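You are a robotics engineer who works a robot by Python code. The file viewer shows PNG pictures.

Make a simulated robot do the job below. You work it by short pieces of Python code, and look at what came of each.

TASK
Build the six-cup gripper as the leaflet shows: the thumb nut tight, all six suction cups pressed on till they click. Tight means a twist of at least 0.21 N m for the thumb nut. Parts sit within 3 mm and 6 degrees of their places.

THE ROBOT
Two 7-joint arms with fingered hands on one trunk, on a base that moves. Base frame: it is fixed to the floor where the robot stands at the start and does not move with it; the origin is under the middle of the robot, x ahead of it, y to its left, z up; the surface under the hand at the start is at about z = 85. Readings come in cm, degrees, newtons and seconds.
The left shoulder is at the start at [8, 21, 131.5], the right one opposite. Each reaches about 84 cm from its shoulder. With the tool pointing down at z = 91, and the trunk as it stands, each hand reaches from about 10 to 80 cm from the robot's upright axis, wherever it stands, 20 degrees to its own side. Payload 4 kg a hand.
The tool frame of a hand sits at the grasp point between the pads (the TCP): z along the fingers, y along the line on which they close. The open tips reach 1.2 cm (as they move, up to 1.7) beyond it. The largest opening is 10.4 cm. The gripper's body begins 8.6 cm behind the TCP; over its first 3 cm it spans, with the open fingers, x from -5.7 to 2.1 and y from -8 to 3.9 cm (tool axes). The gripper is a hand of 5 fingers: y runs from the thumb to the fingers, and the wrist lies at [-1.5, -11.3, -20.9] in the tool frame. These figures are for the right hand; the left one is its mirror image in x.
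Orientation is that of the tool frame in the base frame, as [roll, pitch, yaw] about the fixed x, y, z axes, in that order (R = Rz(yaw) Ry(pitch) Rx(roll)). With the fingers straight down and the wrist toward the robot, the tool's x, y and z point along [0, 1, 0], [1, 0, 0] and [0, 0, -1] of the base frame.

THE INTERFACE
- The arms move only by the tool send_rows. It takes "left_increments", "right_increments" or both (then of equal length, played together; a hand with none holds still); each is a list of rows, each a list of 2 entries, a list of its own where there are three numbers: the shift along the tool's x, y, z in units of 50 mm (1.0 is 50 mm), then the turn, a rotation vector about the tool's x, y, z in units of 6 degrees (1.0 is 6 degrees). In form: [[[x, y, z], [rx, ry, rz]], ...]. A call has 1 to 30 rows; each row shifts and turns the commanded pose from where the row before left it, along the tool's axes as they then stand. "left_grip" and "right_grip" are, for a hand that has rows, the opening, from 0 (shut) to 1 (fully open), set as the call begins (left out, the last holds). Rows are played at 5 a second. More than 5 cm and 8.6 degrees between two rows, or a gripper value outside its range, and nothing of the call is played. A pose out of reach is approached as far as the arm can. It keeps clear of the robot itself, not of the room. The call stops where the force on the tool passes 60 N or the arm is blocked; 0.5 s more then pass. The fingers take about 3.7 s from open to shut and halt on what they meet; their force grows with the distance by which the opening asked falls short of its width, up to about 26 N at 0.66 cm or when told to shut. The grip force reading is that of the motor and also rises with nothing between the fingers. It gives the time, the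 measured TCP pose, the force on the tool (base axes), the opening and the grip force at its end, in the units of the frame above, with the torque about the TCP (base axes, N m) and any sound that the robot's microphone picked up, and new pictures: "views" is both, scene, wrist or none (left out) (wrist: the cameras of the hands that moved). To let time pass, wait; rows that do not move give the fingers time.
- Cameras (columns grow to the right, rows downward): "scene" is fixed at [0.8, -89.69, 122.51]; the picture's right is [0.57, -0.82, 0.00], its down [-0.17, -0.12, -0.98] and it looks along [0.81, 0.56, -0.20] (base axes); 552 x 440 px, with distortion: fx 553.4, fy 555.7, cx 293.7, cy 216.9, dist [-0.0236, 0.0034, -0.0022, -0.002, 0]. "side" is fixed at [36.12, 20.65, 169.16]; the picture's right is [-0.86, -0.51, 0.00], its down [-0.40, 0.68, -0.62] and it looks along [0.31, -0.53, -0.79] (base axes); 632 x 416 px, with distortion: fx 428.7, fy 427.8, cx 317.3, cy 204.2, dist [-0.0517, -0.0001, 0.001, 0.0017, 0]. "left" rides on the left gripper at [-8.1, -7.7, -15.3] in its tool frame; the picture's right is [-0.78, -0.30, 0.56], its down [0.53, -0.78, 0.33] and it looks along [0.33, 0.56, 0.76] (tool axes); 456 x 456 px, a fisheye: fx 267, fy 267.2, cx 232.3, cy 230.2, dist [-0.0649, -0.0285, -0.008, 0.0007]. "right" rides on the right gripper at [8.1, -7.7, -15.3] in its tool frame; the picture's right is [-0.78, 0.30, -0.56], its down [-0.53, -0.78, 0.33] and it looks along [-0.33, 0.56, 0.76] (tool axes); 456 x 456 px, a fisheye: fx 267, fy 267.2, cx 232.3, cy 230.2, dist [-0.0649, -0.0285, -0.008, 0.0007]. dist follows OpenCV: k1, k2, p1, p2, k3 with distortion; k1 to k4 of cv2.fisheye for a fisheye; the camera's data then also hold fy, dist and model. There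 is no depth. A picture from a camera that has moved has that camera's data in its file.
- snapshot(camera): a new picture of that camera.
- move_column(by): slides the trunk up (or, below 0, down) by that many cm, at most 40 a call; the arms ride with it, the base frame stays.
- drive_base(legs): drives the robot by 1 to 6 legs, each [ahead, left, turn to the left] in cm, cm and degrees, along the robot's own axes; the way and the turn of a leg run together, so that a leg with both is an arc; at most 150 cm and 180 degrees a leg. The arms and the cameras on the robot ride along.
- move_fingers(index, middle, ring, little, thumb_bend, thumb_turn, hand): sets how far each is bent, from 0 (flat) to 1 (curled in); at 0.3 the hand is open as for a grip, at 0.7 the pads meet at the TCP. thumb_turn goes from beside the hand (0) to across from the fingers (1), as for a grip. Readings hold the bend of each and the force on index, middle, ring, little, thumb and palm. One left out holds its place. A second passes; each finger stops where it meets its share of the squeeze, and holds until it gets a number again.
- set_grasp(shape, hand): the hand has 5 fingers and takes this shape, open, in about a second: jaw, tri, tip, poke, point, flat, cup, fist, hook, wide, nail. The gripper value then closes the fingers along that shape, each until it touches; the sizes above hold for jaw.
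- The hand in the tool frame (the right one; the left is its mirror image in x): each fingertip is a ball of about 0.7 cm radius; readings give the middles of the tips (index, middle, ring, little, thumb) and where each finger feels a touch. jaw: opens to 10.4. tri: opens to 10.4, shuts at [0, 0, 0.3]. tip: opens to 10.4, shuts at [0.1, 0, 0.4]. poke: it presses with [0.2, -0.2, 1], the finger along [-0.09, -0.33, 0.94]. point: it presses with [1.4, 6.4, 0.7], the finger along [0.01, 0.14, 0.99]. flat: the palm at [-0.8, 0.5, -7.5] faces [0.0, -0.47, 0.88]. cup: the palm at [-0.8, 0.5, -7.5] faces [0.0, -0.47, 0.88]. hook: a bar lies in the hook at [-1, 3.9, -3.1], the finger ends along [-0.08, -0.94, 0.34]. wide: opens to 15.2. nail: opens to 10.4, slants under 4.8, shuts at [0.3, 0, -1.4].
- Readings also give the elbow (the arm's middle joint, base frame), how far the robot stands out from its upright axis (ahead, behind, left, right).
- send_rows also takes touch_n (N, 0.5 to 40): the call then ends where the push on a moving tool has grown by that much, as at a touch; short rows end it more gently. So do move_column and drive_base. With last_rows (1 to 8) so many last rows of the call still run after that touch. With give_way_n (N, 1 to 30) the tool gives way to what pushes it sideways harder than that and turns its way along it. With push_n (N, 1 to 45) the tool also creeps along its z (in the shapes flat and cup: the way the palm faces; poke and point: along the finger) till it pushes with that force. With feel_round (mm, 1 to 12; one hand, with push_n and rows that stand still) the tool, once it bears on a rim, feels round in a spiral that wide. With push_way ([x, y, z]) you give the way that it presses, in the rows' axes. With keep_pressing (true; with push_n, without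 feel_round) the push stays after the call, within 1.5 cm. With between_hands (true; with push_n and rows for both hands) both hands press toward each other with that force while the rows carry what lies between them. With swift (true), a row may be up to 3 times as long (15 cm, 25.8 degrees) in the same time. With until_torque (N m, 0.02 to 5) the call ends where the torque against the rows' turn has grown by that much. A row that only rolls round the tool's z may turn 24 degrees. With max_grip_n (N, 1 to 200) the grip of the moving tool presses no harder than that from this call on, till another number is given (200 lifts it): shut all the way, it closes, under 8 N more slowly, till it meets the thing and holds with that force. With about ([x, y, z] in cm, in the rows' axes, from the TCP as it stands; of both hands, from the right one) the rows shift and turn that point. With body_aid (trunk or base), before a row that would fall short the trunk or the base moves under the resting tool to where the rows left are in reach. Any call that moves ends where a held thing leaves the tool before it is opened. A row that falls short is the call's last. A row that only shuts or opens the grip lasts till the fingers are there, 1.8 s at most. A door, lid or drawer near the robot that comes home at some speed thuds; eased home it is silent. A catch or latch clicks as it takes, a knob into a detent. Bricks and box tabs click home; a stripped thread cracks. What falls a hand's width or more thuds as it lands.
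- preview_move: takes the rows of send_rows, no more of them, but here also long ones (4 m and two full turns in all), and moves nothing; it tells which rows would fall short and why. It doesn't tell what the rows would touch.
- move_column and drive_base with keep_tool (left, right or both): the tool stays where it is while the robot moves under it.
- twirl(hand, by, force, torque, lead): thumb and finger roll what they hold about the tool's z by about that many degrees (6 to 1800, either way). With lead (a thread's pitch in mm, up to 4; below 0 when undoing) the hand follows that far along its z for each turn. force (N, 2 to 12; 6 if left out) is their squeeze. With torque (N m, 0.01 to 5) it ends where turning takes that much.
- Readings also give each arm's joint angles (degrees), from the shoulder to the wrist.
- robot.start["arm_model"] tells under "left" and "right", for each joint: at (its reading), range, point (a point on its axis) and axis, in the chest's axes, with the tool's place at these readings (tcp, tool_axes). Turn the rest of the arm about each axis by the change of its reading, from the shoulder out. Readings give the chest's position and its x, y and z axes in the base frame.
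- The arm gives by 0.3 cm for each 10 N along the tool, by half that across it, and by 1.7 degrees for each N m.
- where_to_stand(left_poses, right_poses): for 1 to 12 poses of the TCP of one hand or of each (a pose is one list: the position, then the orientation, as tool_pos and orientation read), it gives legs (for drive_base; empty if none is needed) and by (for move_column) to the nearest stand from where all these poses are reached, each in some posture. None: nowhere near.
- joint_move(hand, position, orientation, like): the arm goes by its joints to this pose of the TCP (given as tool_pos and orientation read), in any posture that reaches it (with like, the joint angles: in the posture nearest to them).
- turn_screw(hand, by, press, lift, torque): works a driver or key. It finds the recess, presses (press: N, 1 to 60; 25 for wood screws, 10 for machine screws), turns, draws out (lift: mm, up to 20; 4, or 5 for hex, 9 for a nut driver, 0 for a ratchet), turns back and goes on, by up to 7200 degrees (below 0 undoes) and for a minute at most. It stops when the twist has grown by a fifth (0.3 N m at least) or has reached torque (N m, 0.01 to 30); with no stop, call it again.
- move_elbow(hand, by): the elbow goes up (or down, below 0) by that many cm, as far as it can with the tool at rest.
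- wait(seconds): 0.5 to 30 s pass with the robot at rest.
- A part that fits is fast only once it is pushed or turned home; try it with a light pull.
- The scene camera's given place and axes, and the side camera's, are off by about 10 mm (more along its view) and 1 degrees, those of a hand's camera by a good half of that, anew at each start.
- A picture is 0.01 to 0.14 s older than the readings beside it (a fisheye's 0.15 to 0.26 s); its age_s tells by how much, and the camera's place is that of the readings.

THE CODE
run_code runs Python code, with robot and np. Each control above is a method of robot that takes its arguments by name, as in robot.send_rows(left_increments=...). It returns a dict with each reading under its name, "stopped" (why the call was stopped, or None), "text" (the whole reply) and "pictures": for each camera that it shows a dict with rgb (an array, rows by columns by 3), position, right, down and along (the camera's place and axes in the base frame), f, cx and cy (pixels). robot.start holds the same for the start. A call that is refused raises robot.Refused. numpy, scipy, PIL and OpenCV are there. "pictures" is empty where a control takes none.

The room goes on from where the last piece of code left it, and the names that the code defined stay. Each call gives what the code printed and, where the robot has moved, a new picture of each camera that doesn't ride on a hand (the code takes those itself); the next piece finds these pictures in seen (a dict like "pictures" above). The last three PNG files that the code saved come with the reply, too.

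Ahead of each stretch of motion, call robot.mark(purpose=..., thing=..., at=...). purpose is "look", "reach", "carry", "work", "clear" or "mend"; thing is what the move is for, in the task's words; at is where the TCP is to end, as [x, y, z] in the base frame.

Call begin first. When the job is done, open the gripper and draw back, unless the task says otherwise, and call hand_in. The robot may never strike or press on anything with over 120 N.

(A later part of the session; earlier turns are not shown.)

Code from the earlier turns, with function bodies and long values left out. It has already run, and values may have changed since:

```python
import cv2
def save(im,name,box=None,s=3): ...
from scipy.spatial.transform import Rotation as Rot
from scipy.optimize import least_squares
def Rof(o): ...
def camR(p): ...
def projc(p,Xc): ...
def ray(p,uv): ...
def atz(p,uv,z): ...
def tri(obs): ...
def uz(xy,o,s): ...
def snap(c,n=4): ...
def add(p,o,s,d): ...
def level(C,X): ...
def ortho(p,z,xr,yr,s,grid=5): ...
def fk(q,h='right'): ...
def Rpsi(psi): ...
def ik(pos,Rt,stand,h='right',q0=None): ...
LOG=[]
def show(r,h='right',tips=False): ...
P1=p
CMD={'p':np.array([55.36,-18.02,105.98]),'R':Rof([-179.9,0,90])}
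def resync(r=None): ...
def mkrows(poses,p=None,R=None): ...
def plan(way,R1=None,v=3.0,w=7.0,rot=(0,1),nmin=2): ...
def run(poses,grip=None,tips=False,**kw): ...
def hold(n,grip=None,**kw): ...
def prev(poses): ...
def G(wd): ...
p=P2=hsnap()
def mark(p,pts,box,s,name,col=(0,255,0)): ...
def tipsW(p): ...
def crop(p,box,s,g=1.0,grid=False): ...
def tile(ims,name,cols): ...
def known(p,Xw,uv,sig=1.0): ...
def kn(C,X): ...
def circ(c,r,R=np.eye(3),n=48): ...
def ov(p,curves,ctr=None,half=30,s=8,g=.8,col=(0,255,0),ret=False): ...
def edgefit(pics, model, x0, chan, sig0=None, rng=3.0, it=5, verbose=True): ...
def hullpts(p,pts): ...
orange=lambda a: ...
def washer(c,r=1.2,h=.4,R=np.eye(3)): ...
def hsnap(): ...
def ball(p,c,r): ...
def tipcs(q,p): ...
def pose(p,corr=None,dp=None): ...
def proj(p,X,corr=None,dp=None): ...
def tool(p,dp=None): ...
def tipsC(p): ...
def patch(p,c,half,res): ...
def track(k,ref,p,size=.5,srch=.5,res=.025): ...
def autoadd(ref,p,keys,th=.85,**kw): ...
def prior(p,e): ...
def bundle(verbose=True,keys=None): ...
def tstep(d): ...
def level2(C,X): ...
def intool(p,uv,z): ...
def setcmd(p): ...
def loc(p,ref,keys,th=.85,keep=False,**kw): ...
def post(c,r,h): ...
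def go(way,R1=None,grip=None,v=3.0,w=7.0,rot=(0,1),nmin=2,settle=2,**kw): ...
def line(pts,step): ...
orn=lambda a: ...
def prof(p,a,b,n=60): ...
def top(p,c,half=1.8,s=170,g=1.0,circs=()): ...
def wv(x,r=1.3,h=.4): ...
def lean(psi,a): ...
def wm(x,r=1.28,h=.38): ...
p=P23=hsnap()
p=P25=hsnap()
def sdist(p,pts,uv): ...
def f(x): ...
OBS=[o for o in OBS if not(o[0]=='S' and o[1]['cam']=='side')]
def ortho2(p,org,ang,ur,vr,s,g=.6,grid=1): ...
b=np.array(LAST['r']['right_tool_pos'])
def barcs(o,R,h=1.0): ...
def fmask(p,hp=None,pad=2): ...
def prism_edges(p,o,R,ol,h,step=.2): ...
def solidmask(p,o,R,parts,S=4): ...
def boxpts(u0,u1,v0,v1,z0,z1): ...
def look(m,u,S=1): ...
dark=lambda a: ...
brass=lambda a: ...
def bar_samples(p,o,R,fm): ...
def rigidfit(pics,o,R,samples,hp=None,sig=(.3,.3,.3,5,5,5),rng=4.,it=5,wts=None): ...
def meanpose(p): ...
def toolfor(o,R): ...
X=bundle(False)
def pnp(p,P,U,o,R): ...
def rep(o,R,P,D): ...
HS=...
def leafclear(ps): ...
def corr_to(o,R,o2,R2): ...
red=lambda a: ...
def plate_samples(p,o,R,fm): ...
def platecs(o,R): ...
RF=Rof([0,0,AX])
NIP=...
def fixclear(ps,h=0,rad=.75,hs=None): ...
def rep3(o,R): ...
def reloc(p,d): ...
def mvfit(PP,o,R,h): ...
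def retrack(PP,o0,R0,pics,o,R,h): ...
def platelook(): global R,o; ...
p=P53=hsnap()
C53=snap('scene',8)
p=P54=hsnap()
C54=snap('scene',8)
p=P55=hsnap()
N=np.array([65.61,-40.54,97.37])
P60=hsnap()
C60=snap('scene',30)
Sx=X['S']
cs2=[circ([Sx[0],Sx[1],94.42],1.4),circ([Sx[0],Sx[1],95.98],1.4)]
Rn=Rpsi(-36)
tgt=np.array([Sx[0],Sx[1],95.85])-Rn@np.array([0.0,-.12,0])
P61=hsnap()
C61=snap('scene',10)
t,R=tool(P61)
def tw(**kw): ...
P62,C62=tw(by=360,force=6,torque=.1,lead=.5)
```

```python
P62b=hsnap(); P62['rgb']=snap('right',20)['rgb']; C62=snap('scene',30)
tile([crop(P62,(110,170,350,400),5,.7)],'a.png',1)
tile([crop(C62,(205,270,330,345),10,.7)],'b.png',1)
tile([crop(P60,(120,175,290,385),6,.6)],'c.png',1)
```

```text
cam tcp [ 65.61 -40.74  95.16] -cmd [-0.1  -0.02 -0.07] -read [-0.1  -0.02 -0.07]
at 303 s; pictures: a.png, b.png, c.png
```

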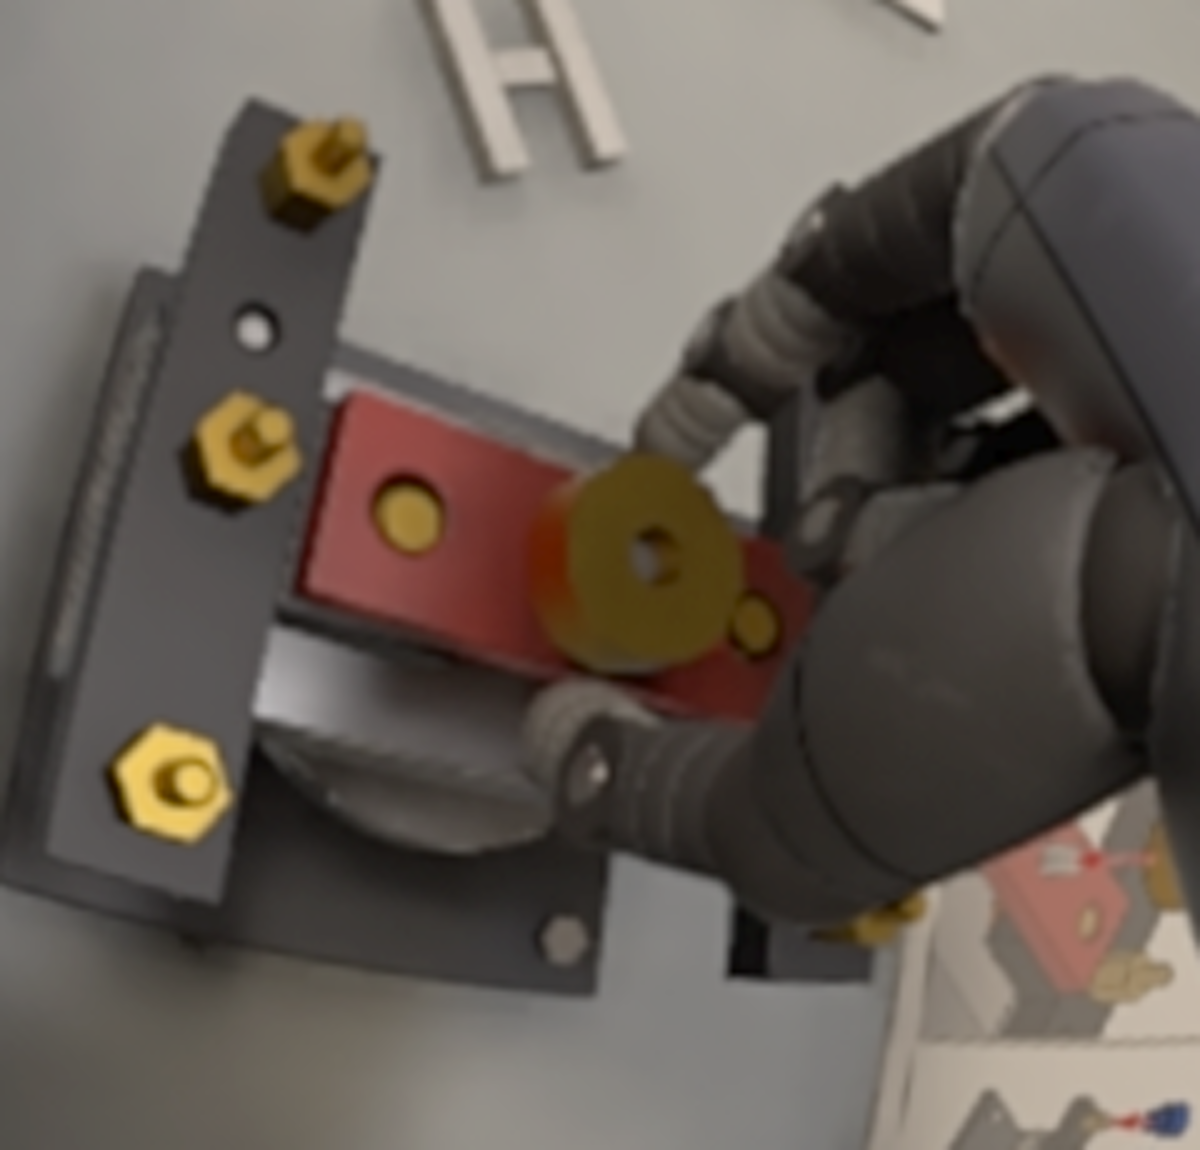

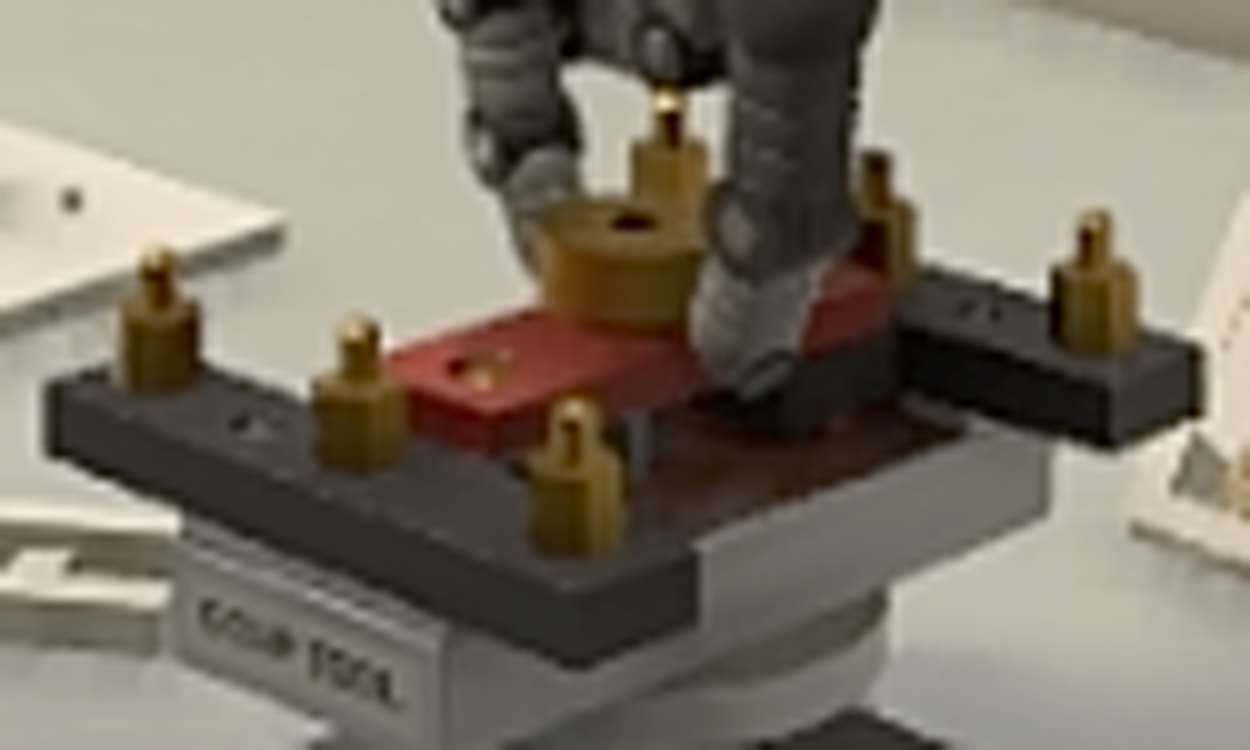

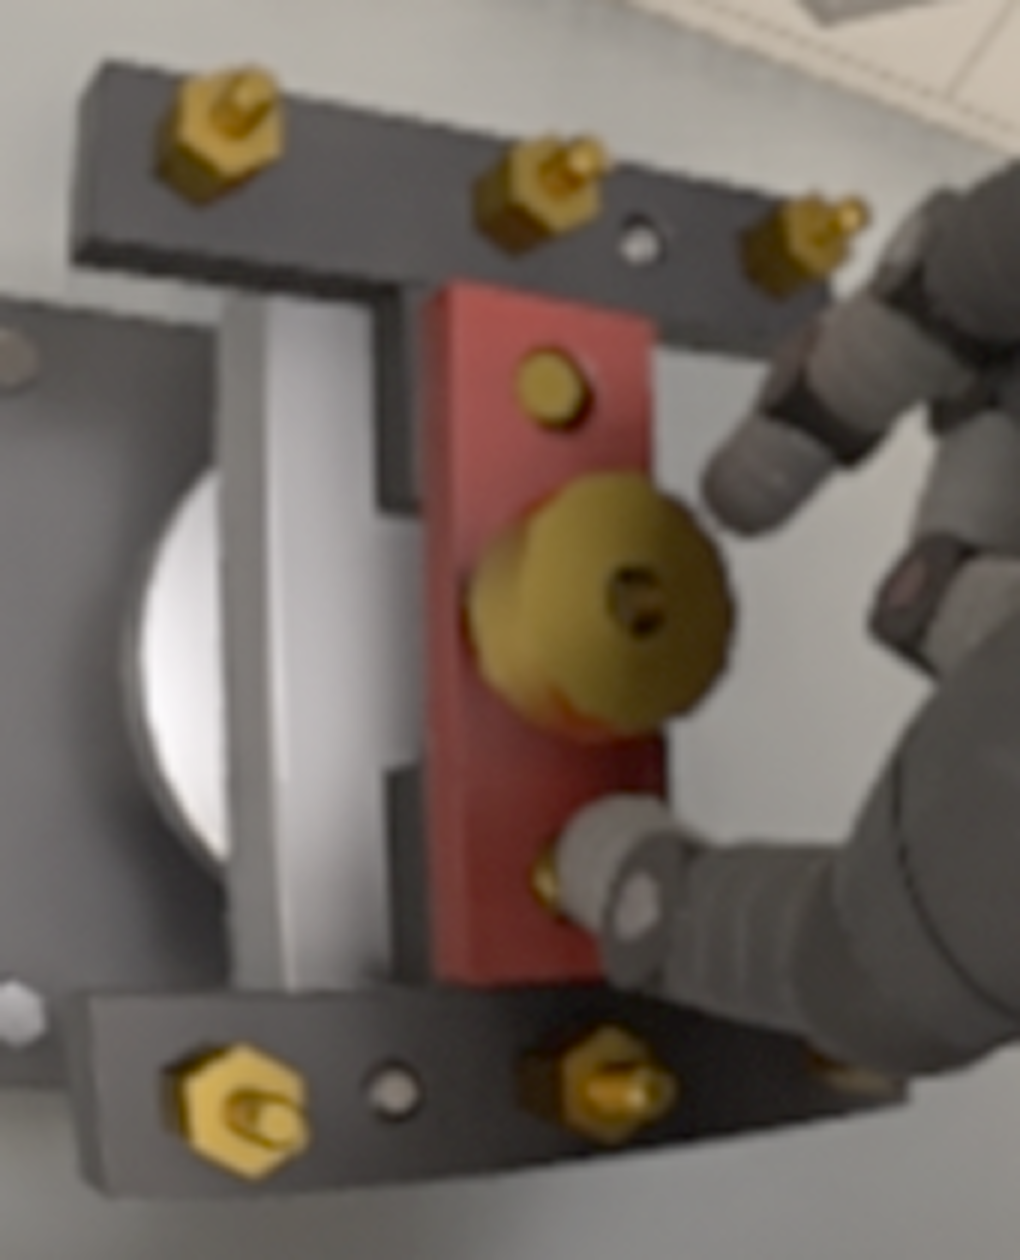

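```python
b62,b60,bc=(110,170),(120,175),(205,270)
reloc(P62,{k:uz(v,b62,5) for k,v in dict(D1=(256,330),P1=(408,518),P2=(753,625),bFR=(565,937),FR=(597,995)).items()})
reloc(P60,{k:uz(v,b60,6) for k,v in dict(D1=(395,1092),P2=(549,388),D2=(638,243),bNL=(14,1012)).items()})
def T3(a=None,b=None,c=None,extra=[]):
    o=[]
    if a: o.append((P62,uz(a,b62,5)))
    if b: o.append((P60,uz(b,b60,6)))
    if c: o.append((C62,uz(c,bc,10)))
    o+=extra
    x=tri(o); return x,[round(float(np.linalg.norm(proj(p,x)[0]-u)),1) for p,u in o]
print('nut',T3((657,556),(637,601),(632,221)))
print('plate NL',T3((353,390),(473,983)))
print('plate NR',T3((305,591),None,(497,411)))
print('hole P1',T3((410,514),None,(480,368)))
e=lambda uv:[(P55,uz(uv,(76,195),6))]
B={}
for k,a in dict(NL=((345,130),(287,1128),(157,251),e((748,1116))),NM=((273,425),(648,1088),(358,318),e((1033,985))),NR=((194,782),None,(576,402)),FL=(None,(256,88),(667,90),e((446,207))),FM=(None,(588,155),(877,152),e((758,150))),FR=((912,908),(852,213),(1095,213),e((1008,113)))).items():
    B[k],res=T3(*a); print(k,B[k],res,NIP[k],RF.T@(B[k]-Sx))
```

```text
loc {'D1': 0.5, 'P1': 0.4, 'P2': 0.5, 'bFR': 0.9, 'FR': 0.4} tcp [ 65.66 -40.81  95.2 ] -cmd [-0.05 -0.09 -0.03] [-0.02  0.02  0.13]
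   loc {'D1': 0.1, 'P2': 0.7, 'D2': 0.7, 'bNL': 0.2} tcp [ 64.67 -41.91  95.51] -cmd [ 0.13 -0.02 -0.09] [-0.09 -0.01 -0.05]
nut (array([ 65.42, -40.69,  96.  ]), [0.2, 0.2, 0.1])
plate NL (array([ 61.38, -38.71,  94.44]), [0.3, 0.3])
plate NR (array([ 60.95, -41.67,  94.53]), [0.1, 0.1])
hole P1 (array([ 62.36, -40.27,  94.46]), [0.7, 0.3])
NL [ 60.39 -35.6   95.77] [0.7, 1.1, 0.2, 1.1] [ 60.36 -35.58  95.75] [-5.57  4.49  0.36]
NM [ 59.89 -39.91  95.79] [1.2, 0.4, 0.5, 1.2] [ 59.87 -40.05  95.75] [-5.59  0.15  0.38]
NR [ 59.3  -44.44  95.81] [0.2, 0.1] [ 59.38 -44.53  95.75] [-5.68 -4.42  0.4 ]
FL [ 71.43 -36.78  95.8 ] [0.4, 0.2, 0.8] [ 71.5  -36.81  95.75] [5.53 4.52 0.4 ]
FM [ 71.08 -41.22  95.73] [0.7, 0.1, 0.6] [ 71.   -41.28  95.75] [5.67 0.07 0.32]
FR [ 70.65 -45.66  95.68] [1.2, 0.4, 0.6, 0.7] [ 70.51 -45.76  95.75] [ 5.73 -4.38  0.27]
at 303 s; pictures: none, as the robot has not moved
```

```python
setcmd(P62)
NC=np.array([65.42,-40.69,95.4])
Rn=Rpsi(70); tgt=np.array([NC[0],NC[1],95.8])-Rn@np.array([0.08,-.13,0])
robot.mark(purpose='work',thing='thumb nut',at=tgt.tolist())
r=go([tgt],Rn,v=.35,settle=3,touch_n=5)
P63=hsnap(); loc(P63,P62,['D1','P1','P2','bFR','FR']); t,R=tool(P63); print(R.T@(NC-t))
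```

```text
t 303.8 stop: None pos [65.54, -40.51, 95.76] ori [179.8, 0.0, 160.2] F [0.5, 0.2, -0.8] T [0.0, -0.02, -0.02] w 3.88 gf 0.1 ff [0.0, 0.0, 0.1, 0.0, 0.0, 0.1]
    left_mean force : [-0.3, 0.03, 0.25]
    right_mean force : [-0.1, 0.06, 0.02]
    right joints allow a turn about the tool's z of : [140.0, -150.0]
    q [101.5, 24.6, -55.7, 98.6, 61.0, -107.1, -76.7] chest [22.55, -14.57, 131.74]
    err [ 0.    0.09 -0.04] [ 0.19 -0.07  0.2 ]
   cam tcp [ 65.59 -40.51  95.71] -cmd [ 0.05  0.09 -0.09] -read [ 0.05  0.   -0.05]
   loc {'D1': 0.0, 'P1': 0.0, 'P2': 0.1, 'bFR': 0.1, 'FR': 0.1} tcp [ 65.56 -40.51  95.74] -cmd [ 0.02  0.09 -0.06] -read [ 0.02  0.   -0.02] rot [0.05 0.01 0.01]
[ 0.07 -0.22  0.34]
at 304 s; pictures: scene, side
```

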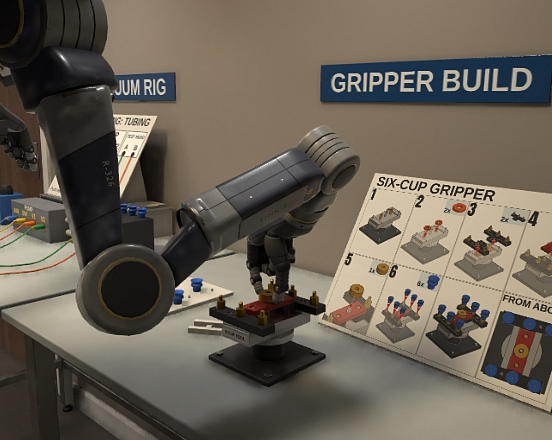

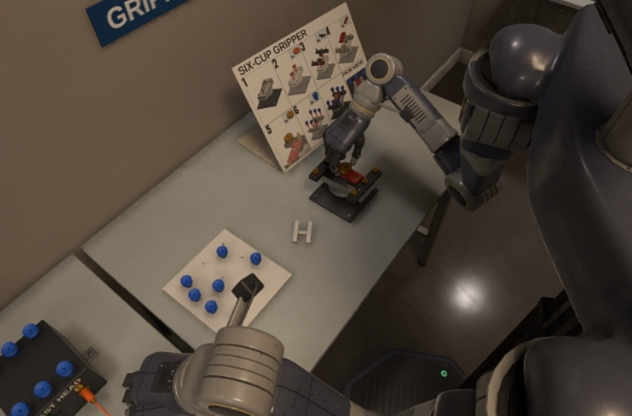

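```python
r=hold(6,0,max_grip_n=22,tips=True)
P64=hsnap(); C64=snap('scene',10)
tile([ov(P64,[NC[None]],NC,50,6,.6),ov(C64,[NC[None]],NC,25,12,.6)],'a.png',2)
```

```text
t 306.4 stop: None pos [65.54, -40.49, 95.74] ori [179.8, 0.0, 160.2] F [-0.1, 1.1, 0.0] T [0.01, 0.04, 0.02] w 2.3 gf 22.3 ff [19.6, 0.0, 0.0, 0.1, 18.8, 0.1]
[[0.06, 1.59, 0.39], [-0.8, -0.28, -5.75], [-2.45, -0.46, -6.46], [-3.75, -0.6, -7.08], [0.04, -2.08, 0.2]] [0.63, 1.0, 1.0, 1.0, 0.58, 1.0]
    left_mean force : [0.11, 0.15, -0.02]
    right_mean force : [0.21, 0.41, 0.03]
    right_touch : [[-0.02, 1.2, 0.29], None, None, None, [-0.02, -1.59, 0.2]]
    right joints allow a turn about the tool's z of : [140.0, -150.0]
    q [101.6, 24.6, -55.7, 98.6, 61.0, -107.1, -76.7] chest [22.56, -14.55, 131.74]
    err [ 0.    0.11 -0.06] [ 0.19 -0.07  0.2 ]
   cam tcp [ 65.6  -40.5   95.69] -cmd [ 0.06  0.1  -0.11] -read [ 0.06 -0.01 -0.05]
at 306 s; pictures: scene, side, a.png
```

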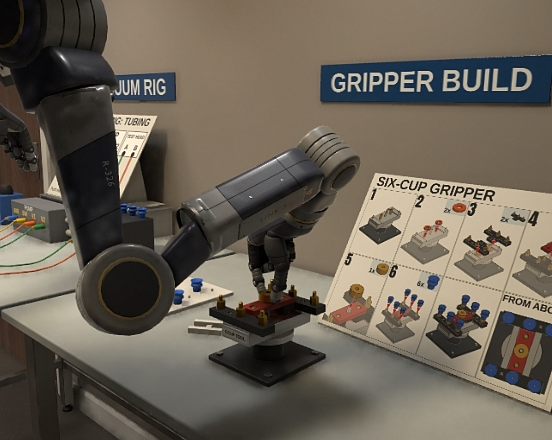

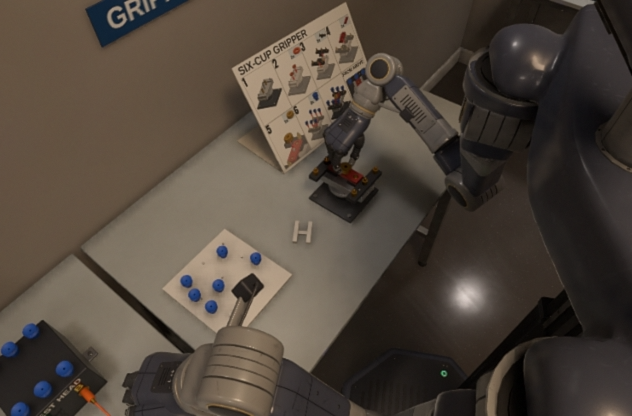

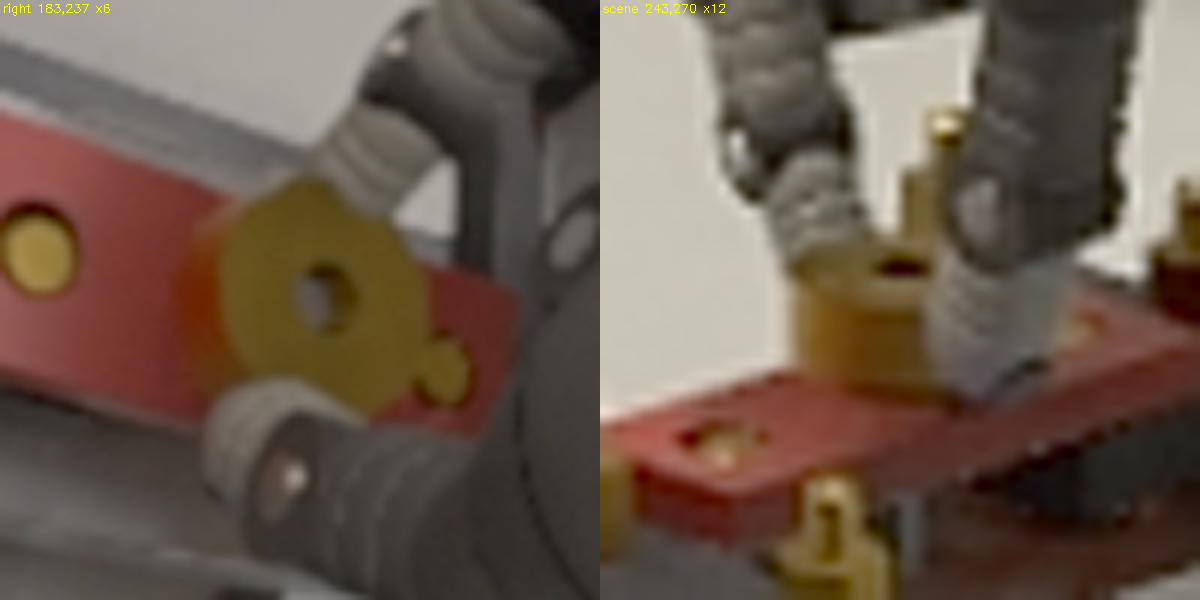

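```python
r=robot.send_rows(right_increments=[[[0,0,0],[0,0,1.2/6]]]*25,about=[.05,-.22,0],until_torque=.28); show(r,tips=True); resync(r)
print([l for l in r['text'].split('\n') if l.split(':')[0] not in r])
P65=hsnap(); C65=snap('scene',10)
tile([ov(P65,[NC[None]],NC,50,6,.6),ov(C65,[NC[None]],NC,25,12,.6)],'a.png',2)
s=robot.snapshot(camera='scene'); print(s.keys())
```

```text
t 311.7 stop: stopped in row 19 (right hand): the torque grew by the amount asked; the commanded pose is now the measured one pos [65.69, -40.64, 95.85] ori [-179.9, -0.1, 139.9] F [0.6, -0.6, -0.4] T [0.02, 0.01, 0.27] w 2.11 gf 22.3 ff [21.6, 0.1, 0.0, 0.0, 21.3, 0.1]
[[0.29, 1.67, 0.36], [-0.85, -0.27, -5.92], [-2.51, -0.36, -6.51], [-3.75, -0.6, -7.08], [-0.14, -2.07, 0.21]] [0.63, 1.0, 1.0, 1.0, 0.58, 1.0]
    right_touch : [[0.13, 1.22, 0.42], None, None, None, [-0.01, -1.67, 0.21]]
    right joints allow a turn about the tool's z of : [120.0, -170.0]
    stopped in row 19 (right hand) : the torque grew by the amount asked; the commanded pose is now the measured one
    q [93.0, 11.6, -37.2, 106.6, 46.2, -106.2, -68.6] chest [22.6, -14.58, 131.77]
[]
   cam tcp [ 65.7  -40.61  95.7 ] -cmd [ 0.01  0.03 -0.15] -read [ 0.01  0.03 -0.15]
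dict_keys(['stopped', 'text', 'taken', 'pictures'])
at 312 s; pictures: scene, side, a.png
```

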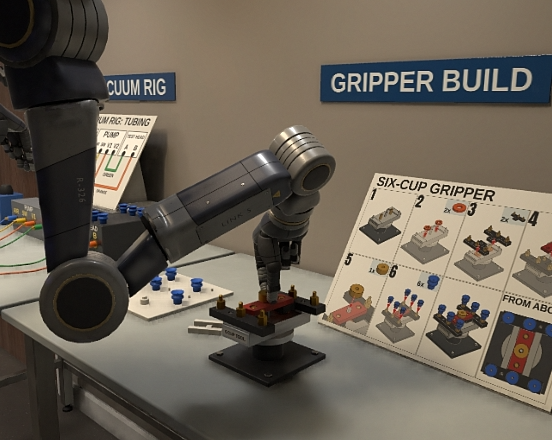

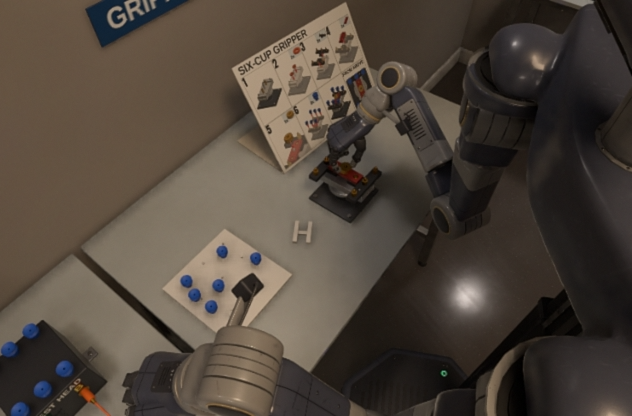

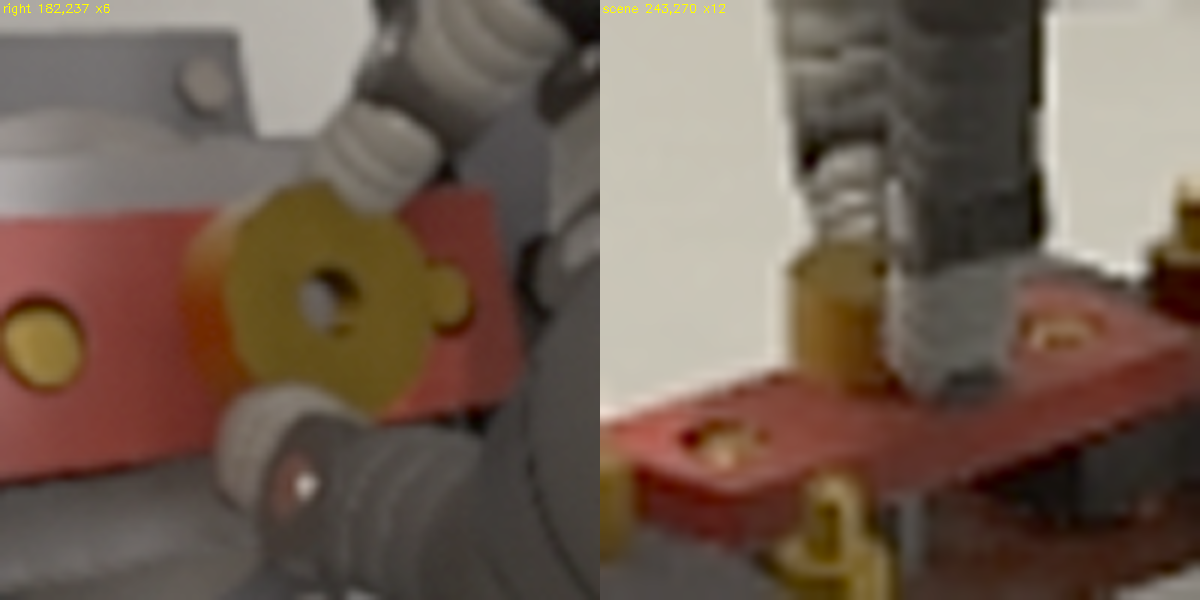

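```python
cands=[]
for n,p in list(globals().items()):
    if isinstance(p,dict) and 'rgb' in p and n[0] in 'PL' and n[1:].isdigit():
        for k in ['c1','c2','c3','c4','c5','c6']:
            d=X[k]-p['position']; u=proj(p,X[k])[0]
            if 20<u[0]<436 and 20<u[1]<436 and d@p['along']>0:
                a=p['rgb'][int(u[1])-4:int(u[1])+5,int(u[0])-4:int(u[0])+5].astype(float).mean((0,1))
                if a[2]-a[0]>30: cands.append((round(float(np.linalg.norm(d)),1),round(float(np.degrees(np.arctan2(-d[2],np.hypot(*d[:2]))))),n,k))
cands.sort(); print(cands[:16]); lo=sorted(cands,key=lambda c:c[1]+c[0])[:16]; print(lo)
tile([ov(globals()[n],[X[k][None]],X[k]-[0,0,1],25,6,.6) for d,e,n,k in cands[:8]+lo[:8]],'a.png',4)
C66=snap('scene',30)
tile([crop(C60,(110,258,215,312),12,.7)],'b.png',1)
```

```text
[(13.7, 86, 'P54', 'c1'), (14.5, 71, 'P54', 'c2'), (16.1, 88, 'P53', 'c1'), (16.6, 75, 'P53', 'c2'), (17.4, 52, 'P54', 'c5'), (19.2, 40, 'P31', 'c5'), (19.3, 56, 'P53', 'c5'), (19.5, 51, 'P24', 'c3'), (19.8, 43, 'P32', 'c5'), (19.8, 43, 'P33', 'c5'), (20.3, 44, 'P30', 'c5'), (20.5, 46, 'P4', 'c3'), (20.8, 46, 'P3', 'c3'), (21.2, 39, 'P15', 'c6'), (21.2, 54, 'P23', 'c3'), (21.4, 39, 'P32', 'c6')]
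[(27.0, 27, 'P31', 'c1'), (29.1, 25, 'P31', 'c2'), (26.1, 29, 'P31', 'c4'), (29.4, 27, 'P32', 'c2'), (29.4, 27, 'P33', 'c2'), (27.5, 29, 'P32', 'c1'), (27.5, 29, 'P33', 'c1'), (26.6, 30, 'P32', 'c4'), (26.6, 30, 'P33', 'c4'), (30.6, 26, 'P15', 'c1'), (27.3, 30, 'P15', 'c5'), (27.5, 30, 'P16', 'c5'), (27.7, 30, 'P30', 'c1'), (29.7, 28, 'P30', 'c2'), (30.8, 27, 'P16', 'c1'), (26.9, 31, 'P30', 'c4')]
at 312 s; pictures: a.png, b.png
```

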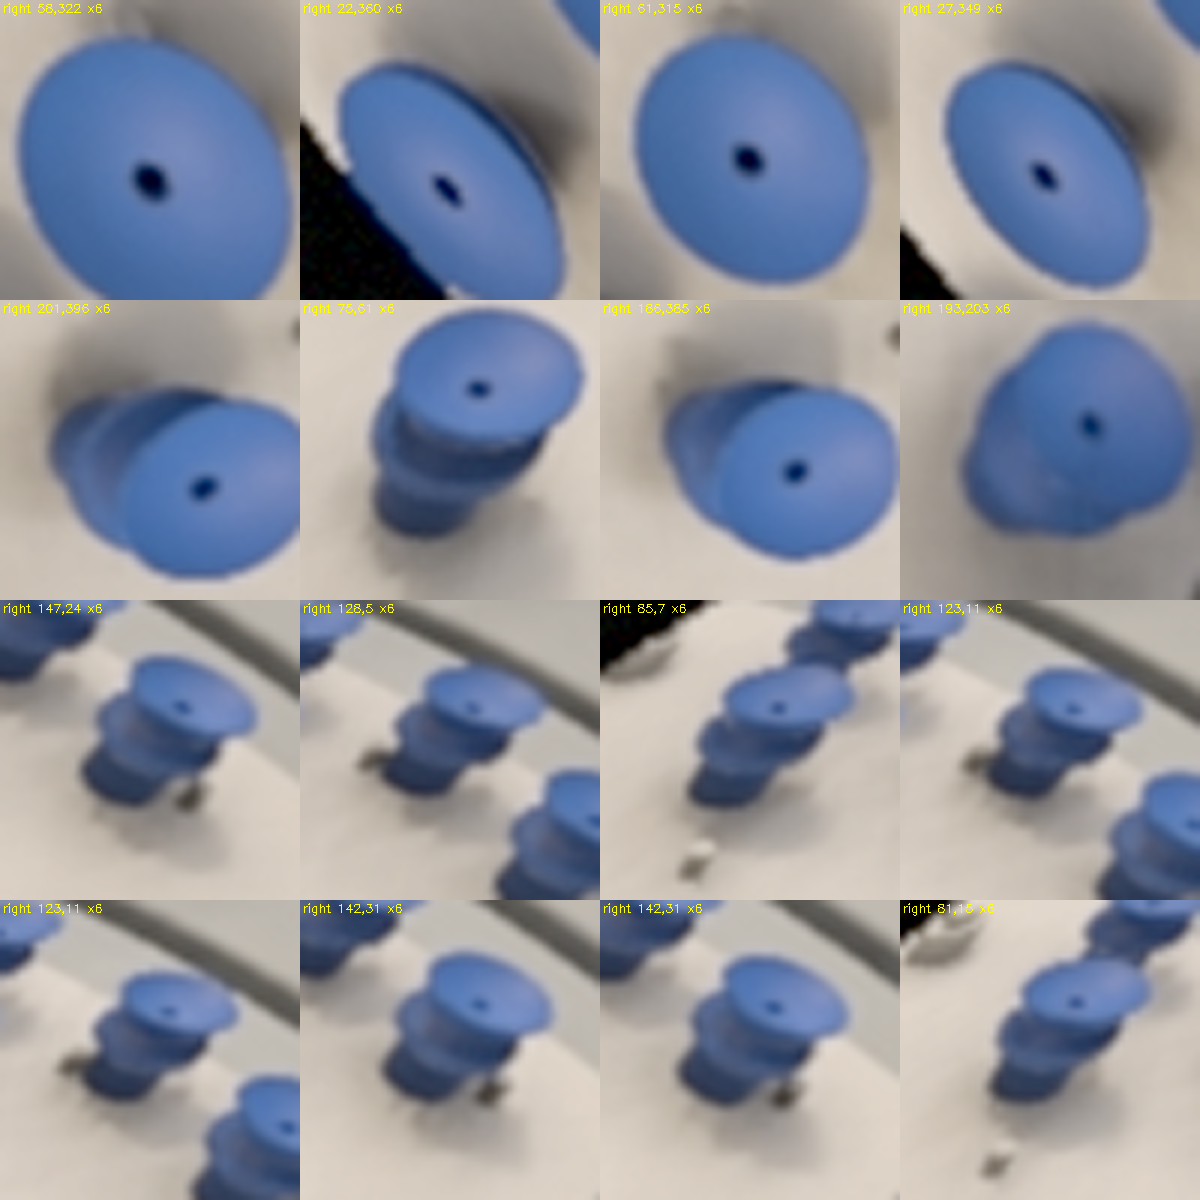

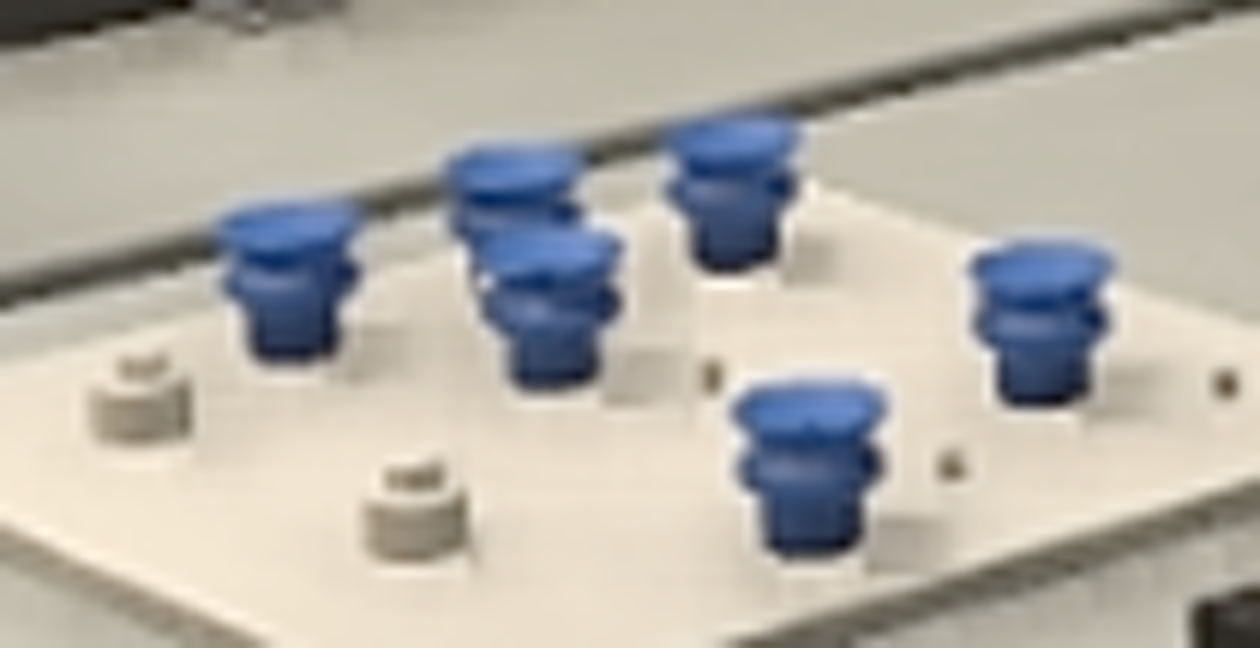

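```python
from scipy.ndimage import map_coordinates
aa=np.linspace(0,2*np.pi,120,endpoint=False); DD=np.c_[np.cos(aa),np.sin(aa)]
PRO=np.array([.8,.85,1.15,1.3,.85,1.8,1.2,2.35]) # rn,h1,rr,zr,rw,zw,rl,zl
def cuprings(b,R,pro=None):
    rn,h1,rr,zr,rw,zw,rl,zl=PRO if pro is None else pro
    return [circ(b+R[:,2]*z,r,R,40) for r,z in [(rn,0),(rn,h1),(rr,zr),(rw,zw),(rl,zl)]]
def cupsup(p,b,R,pro=None):
    h=[(proj(p,c)@DD.T).max(0) for c in cuprings(b,R,pro)]
    return [np.maximum(h[i],h[i+1]) for i in range(4)]
def sdU(e,H): q=e@DD.T; return np.min([(q-h).max(1) for h in H],0)
def cupedge(p,b,R,pro=None,step=.7):
    U=[proj(p,c) for c in cuprings(b,R,pro)]; H=cupsup(p,b,R,pro); P=[];Nn=[]
    for i in range(4):
        hl=cv2.convexHull(np.vstack(U[i:i+2]).astype(np.float32))[:,0].astype(float); hl=np.vstack([hl,hl[:1]])
        s=np.r_[0,np.cumsum(np.linalg.norm(np.diff(hl,axis=0),axis=1))]; t=np.arange(0,s[-1],step)
        q=np.c_[np.interp(t,s,hl[:,0]),np.interp(t,s,hl[:,1])]; n=DD[(q@DD.T-H[i]).argmax(1)]
        ok=sdU(q+n*1.0,H)>.75; P.append(q[ok]); Nn.append(n[ok])
    return np.vstack(P),np.vstack(Nn)
blue=lambda a:a[...,2]-a[...,0]
def cupdet(p,b,R,pro,rng):
    u,nr=cupedge(p,b,R,pro); im=blue(p['rgb'].astype(float)); t=np.arange(-rng,rng+.01,.1); q=u[:,None]+t[None,:,None]*nr[:,None]
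    v=map_coordinates(cv2.GaussianBlur(im,(0,0),.6),[q[...,1],q[...,0]],order=3,mode='nearest'); g=-np.gradient(v,axis=1)*10; j=g.argmax(1); gm=g.max(1)
    w=np.clip(gm/np.percentile(gm,50),0,1)*(j>0)*(j<len(t)-1)
    return u+t[j][:,None]*nr,w
rob=lambda r:np.sign(r)*np.sqrt(np.log1p(r**2))
views=[('P31','c5'),('P32','c5'),('P30','c5'),('P4','c3'),('P15','c6'),('P32','c6'),('P31','c1'),('P32','c1'),('P15','c5'),('P53','c1'),('P53','c5'),('P24','c3'),('C60','c6'),('C60','c5')]
x=np.r_[PRO,np.zeros(2*len(views))]; I3=np.eye(3)
def bof(x,i):
    n,k=views[i]; p=globals()[n]; d=X[k]-p['position']; d/=np.linalg.norm(d); e1=np.cross(d,[0,.01,1]); e1/=np.linalg.norm(e1); e2=np.cross(d,e1)
    return p,np.array([X[k][0],X[k][1],85.71])+e1*x[8+2*i]+e2*x[9+2*i]
for rng in (4,3,2):
    D=[cupdet(*bof(x,i),I3,x[:8],rng) for i in range(len(views))]
    f=lambda y:np.concatenate([rob(sdU(e,cupsup(*bof(y,i),I3,y[:8]))*w/.3) for i,(e,w) in enumerate(D)]+[(y[:8]-PRO)/.1])
    x=least_squares(f,x,max_nfev=12).x; print(x[:8],np.median(np.abs(f(x)))*.3)
print(x[8:].reshape(-1,2).T)
PROF=x[:8].copy()
tile([ov(bof(x,i)[0],cuprings(bof(x,i)[1],I3,PROF),None,25 if i<12 else 12,6 if i<12 else 12,.6) for i in range(len(views))],'a.png',4)
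```

```text
[0.76 0.62 1.18 1.22 0.87 1.82 1.26 2.3 ] 0.1285245206418399
[0.76 0.64 1.18 1.2  0.95 1.94 1.26 2.3 ] 0.13727407052392468
[0.76 0.67 1.18 1.19 1.   1.95 1.26 2.3 ] 0.1336624336579956
[[-0.13 -0.1  -0.05  0.02  0.02 -0.07 -0.22 -0.2   0.03  0.1   0.03  0.   -0.17 -0.17]
 [-0.25 -0.31 -0.17 -0.14 -0.14 -0.36 -0.27 -0.33 -0.18 -0.01 -0.13 -0.09 -0.07 -0.04]]
at 312 s; pictures: a.png
```

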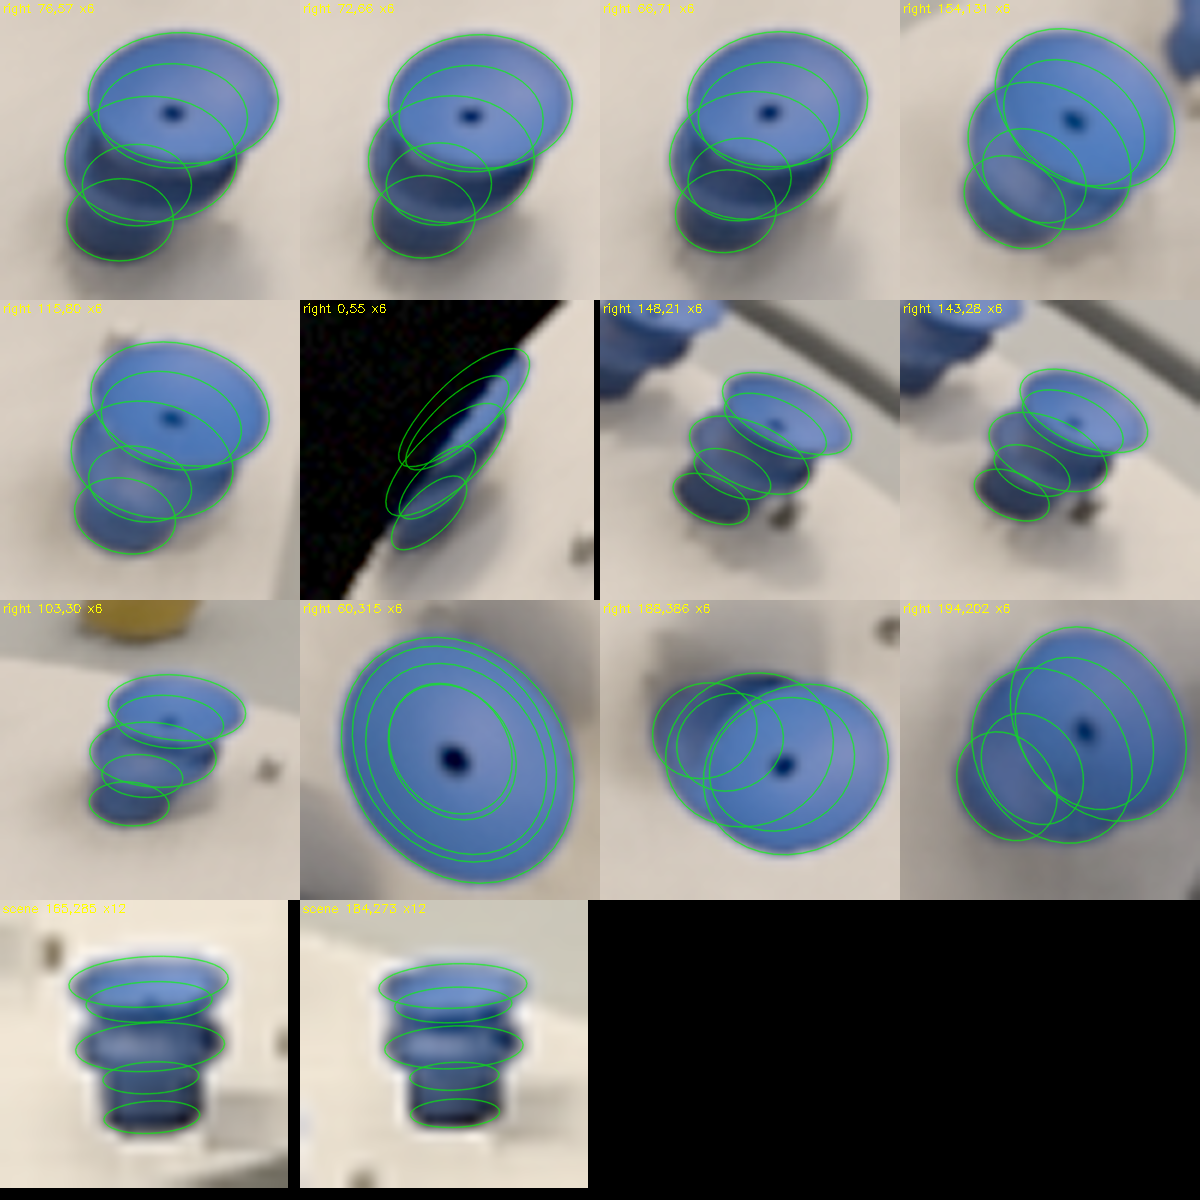

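```python
PRO=np.array([.76,.7,1.18,1.2,.92,1.82,1.26,2.3])
def Rtilt(a): return Rot.from_rotvec(np.radians([a[0],a[1],0])).as_matrix()
def cupfit(pics,b,hp=None,tilt=True,z=None,rngs=(4,3,2,1.5),a0=(0,0),sz=.5):
    # returns bottom centre and axes; x holds the point 1.5 above the bottom
    x=np.r_[np.array(b,float)+[0,0,1.5],a0]; x0=x.copy(); sig=np.array([.5,.5,sz,10,10]) if tilt else np.array([.5,.5,sz,.01,.01])
    un=lambda y:(y[:3]-Rtilt(y[3:])[:,2]*1.5,Rtilt(y[3:]))
    M=[fmask(p,hp or pics[0],pad=1 if p['cam']=='right' else 0) for p in pics]
    for rng in rngs:
        D=[]
        for p,m in zip(pics,M):
            e,w=cupdet(p,*un(x),None,rng if p['cam']=='right' else min(rng,2)); ij=np.round(e).astype(int); w=w*(m[ij[:,1],ij[:,0]]==0); D.append((e[w>0],w[w>0]))
        f=lambda y:np.concatenate([rob(sdU(e,cupsup(p,*un(y)))*w/.3) for p,(e,w) in zip(pics,D) if len(w)]+[(y-x0)/sig])
        x=least_squares(f,x,max_nfev=15).x
    print('   cup bottom',un(x)[0],'tilt',x[3:],'res',round(float(np.median(np.abs(f(x))))*.3,2),'n',[len(w) for e,w in D])
    return un(x)
NIP0=dict(NIP)
c=X['c6']; hov=np.array([c[0],c[1],90.0])-Rpsi(-25)@[.05,-.12,0]
p0=CMD['p']
ps=plan([p0+[0,.2,2.6],p0+[1,5,3.6],[70,-24,96.5],hov+[-.3,-1.2,2],hov],-25,v=3.2,w=7,rot=(.15,.9))
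print(len(ps),leafclear(ps),fixclear(ps)); prev(ps); print(HS)
```

```text
18 [16.1 16.7 17.1 17.3 17.4 17.4 17.3 17.4 17.6 18.  18.7 19.7 20.7 21.5 22.2 22.6 22.7 22.8] [ 1.3  1.8  2.2  2.1  2.9  3.7  4.4  6.   7.5  8.4  9.7 11.2 12.7 14.  15.  15.8 16.3 16.5]
every row is in reach
right fingertips at the last pose, as now bent (base frame): [[74.7, -13.4, 89.7], [72.5, -13.5, 96.0], [71.7, -15.0, 96.6], [71.0, -16.0, 97.1], [71.2, -12.1, 89.9]]
[([0, 2.9, 0.4], 0.8), ([0, -3, 0.3], 0.9), ([0.3, 4.8, -3], 1.1), ([0, -4.5, -4.6], 1.4), ([-1.2, 3.5, -3.8], 1.1), ([-3, 3.5, -4], 1.1), ([-4.7, 3.2, -5], 1.1), ([-4.2, 2.5, -8], 1.6), ([0.6, 2.5, -8], 1.6), ([-1.8, -2, -11], 4), ([-1.6, -5, -13.5], 4), ([-1.5, -8, -16.5], 4.5), ([-1.5, -11.3, -20.9], 6), ([8.1, -7.7, -16.5], 3.2)]
at 312 s; pictures: scene, side
```

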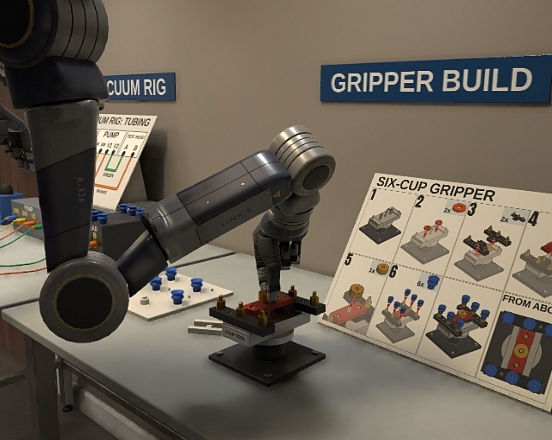

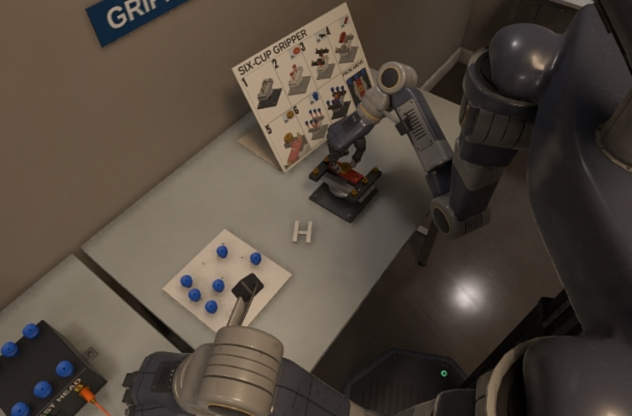

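```python
robot.mark(purpose='clear',thing='thumb nut',at=(p0+[0,0,2.6]).tolist())
r=hold(1,G(3.7))
robot.mark(purpose='reach',thing='suction cup',at=[hov[0],hov[1],87.85])
r=run(ps+[ps[-1]]*3,tips=True)
P67=hsnap(); C67=snap('scene',10)
for ref in (P1,P2,P23): print([o[0] for o in OBS if o[1] is ref])
loc(P67,P23,['BA','BB','BD','c1','c2','c3','c4','c5','c6'],keep=True)
b,Rc=cupfit([P67],[c[0],c[1],85.78],tilt=False,sz=.02)
b2,Rc=cupfit([P67,C67],[c[0],c[1],85.78],tilt=False)
t,R=tool(P67); print(R.T@(b-t),R.T@(b2-t))
tile([crop(P67,(0,0,456,456),1),ov(P67,cuprings(b,Rc),None,57,4),ov(C67,cuprings(b,Rc),None,28,8)],'a.png',3)
```

```text
t 313.2 stop: None pos [65.64, -40.61, 95.89] ori [-179.9, -0.2, 139.4] F [0.1, -0.2, -0.1] T [0.01, 0.0, -0.01] w 3.68 gf 0.0 ff [0.0, 0.0, 0.1, 0.0, 0.0, 0.0]
    left_mean force : [0.0, -0.07, 0.04]
    right_mean force : [0.3, -0.14, -0.15]
    right joints allow a turn about the tool's z of : [120.0, -170.0]
    q [93.1, 11.4, -37.2, 106.8, 46.0, -106.0, -68.2] chest [22.54, -14.54, 131.77]
    err [-0.05  0.03  0.04] [ 0.06  0.08 -0.5 ]
t 318.0 stop: None pos [73.04, -12.81, 90.08] ori [-179.9, 0.0, 64.5] F [-0.6, -0.7, 0.0] T [-0.02, -0.01, -0.02] w 3.64 gf 0.2 ff [0.1, 0.1, 0.0, 0.1, 0.0, 0.0]
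[[0.09, 2.63, 0.37], [-0.81, -0.38, -4.79], [-2.47, -0.71, -5.63], [-3.65, -0.75, -6.2], [0.04, -2.58, 0.34]] [0.55, 0.93, 0.95, 0.96, 0.56, 1.0]
    left_mean force : [-0.04, 0.0, -0.24]
    right_mean force : [-0.26, 0.09, -0.06]
    right joints allow a turn about the tool's z of : [40.0, -250.0]
    q [27.3, 23.1, -64.1, 90.7, -15.9, -95.1, 79.4] chest [22.51, -14.58, 131.75]
    err [-0.1   0.18  0.08] [ 0.04  0.09 -0.5 ]
   cam tcp [ 73.23 -12.78  90.05] -cmd [0.09 0.2  0.05] -read [ 0.19  0.03 -0.03]
['BA', 'BB', 'BC', 'BD', 'c1', 'c2', 'c3', 'c4', 'c5', 'c6', 'w1', 'w2', 'nut', 'h1', 'h2', 'h3', 'A_h', 'A1', 'A2', 'A3', 'B1', 'B3', 'FL']
['BA', 'BB', 'BD', 'c1', 'c2', 'c3', 'c4', 'w1', 'w2', 'nut', 'h1', 'h2']
['BB', 'BD', 'c1', 'c2', 'c3', 'nut', 'BA']
Traceback (most recent call last):
  File "code108", line 7, in <module>
    loc(P67,P23,['BA','BB','BD','c1','c2','c3','c4','c5','c6'],keep=True)
    ~~~^^^^^^^^^^^^^^^^^^^^^^^^^^^^^^^^^^^^^^^^^^^^^^^^^^^^^^^^^^^^^^^^^^
  File "code21", line 9, in loc
    uv,sc=track(k,ref,p,**kw)
          ~~~~~^^^^^^^^^^^^^^
  File "code14", line 25, in track
    uv=[o[2] for o in OBS if o[0]==k and o[1] is ref][0]; c=atz(ref,uv,X[k][2]); h=int(size/res); s=int(srch/res)
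       ~~~~~~~~~~~~~~~~~~~~~~~~~~~~~~~~~~~~~~~~~~~~~~^^^
IndexError: list index out of range
at 318 s; pictures: scene, side
```

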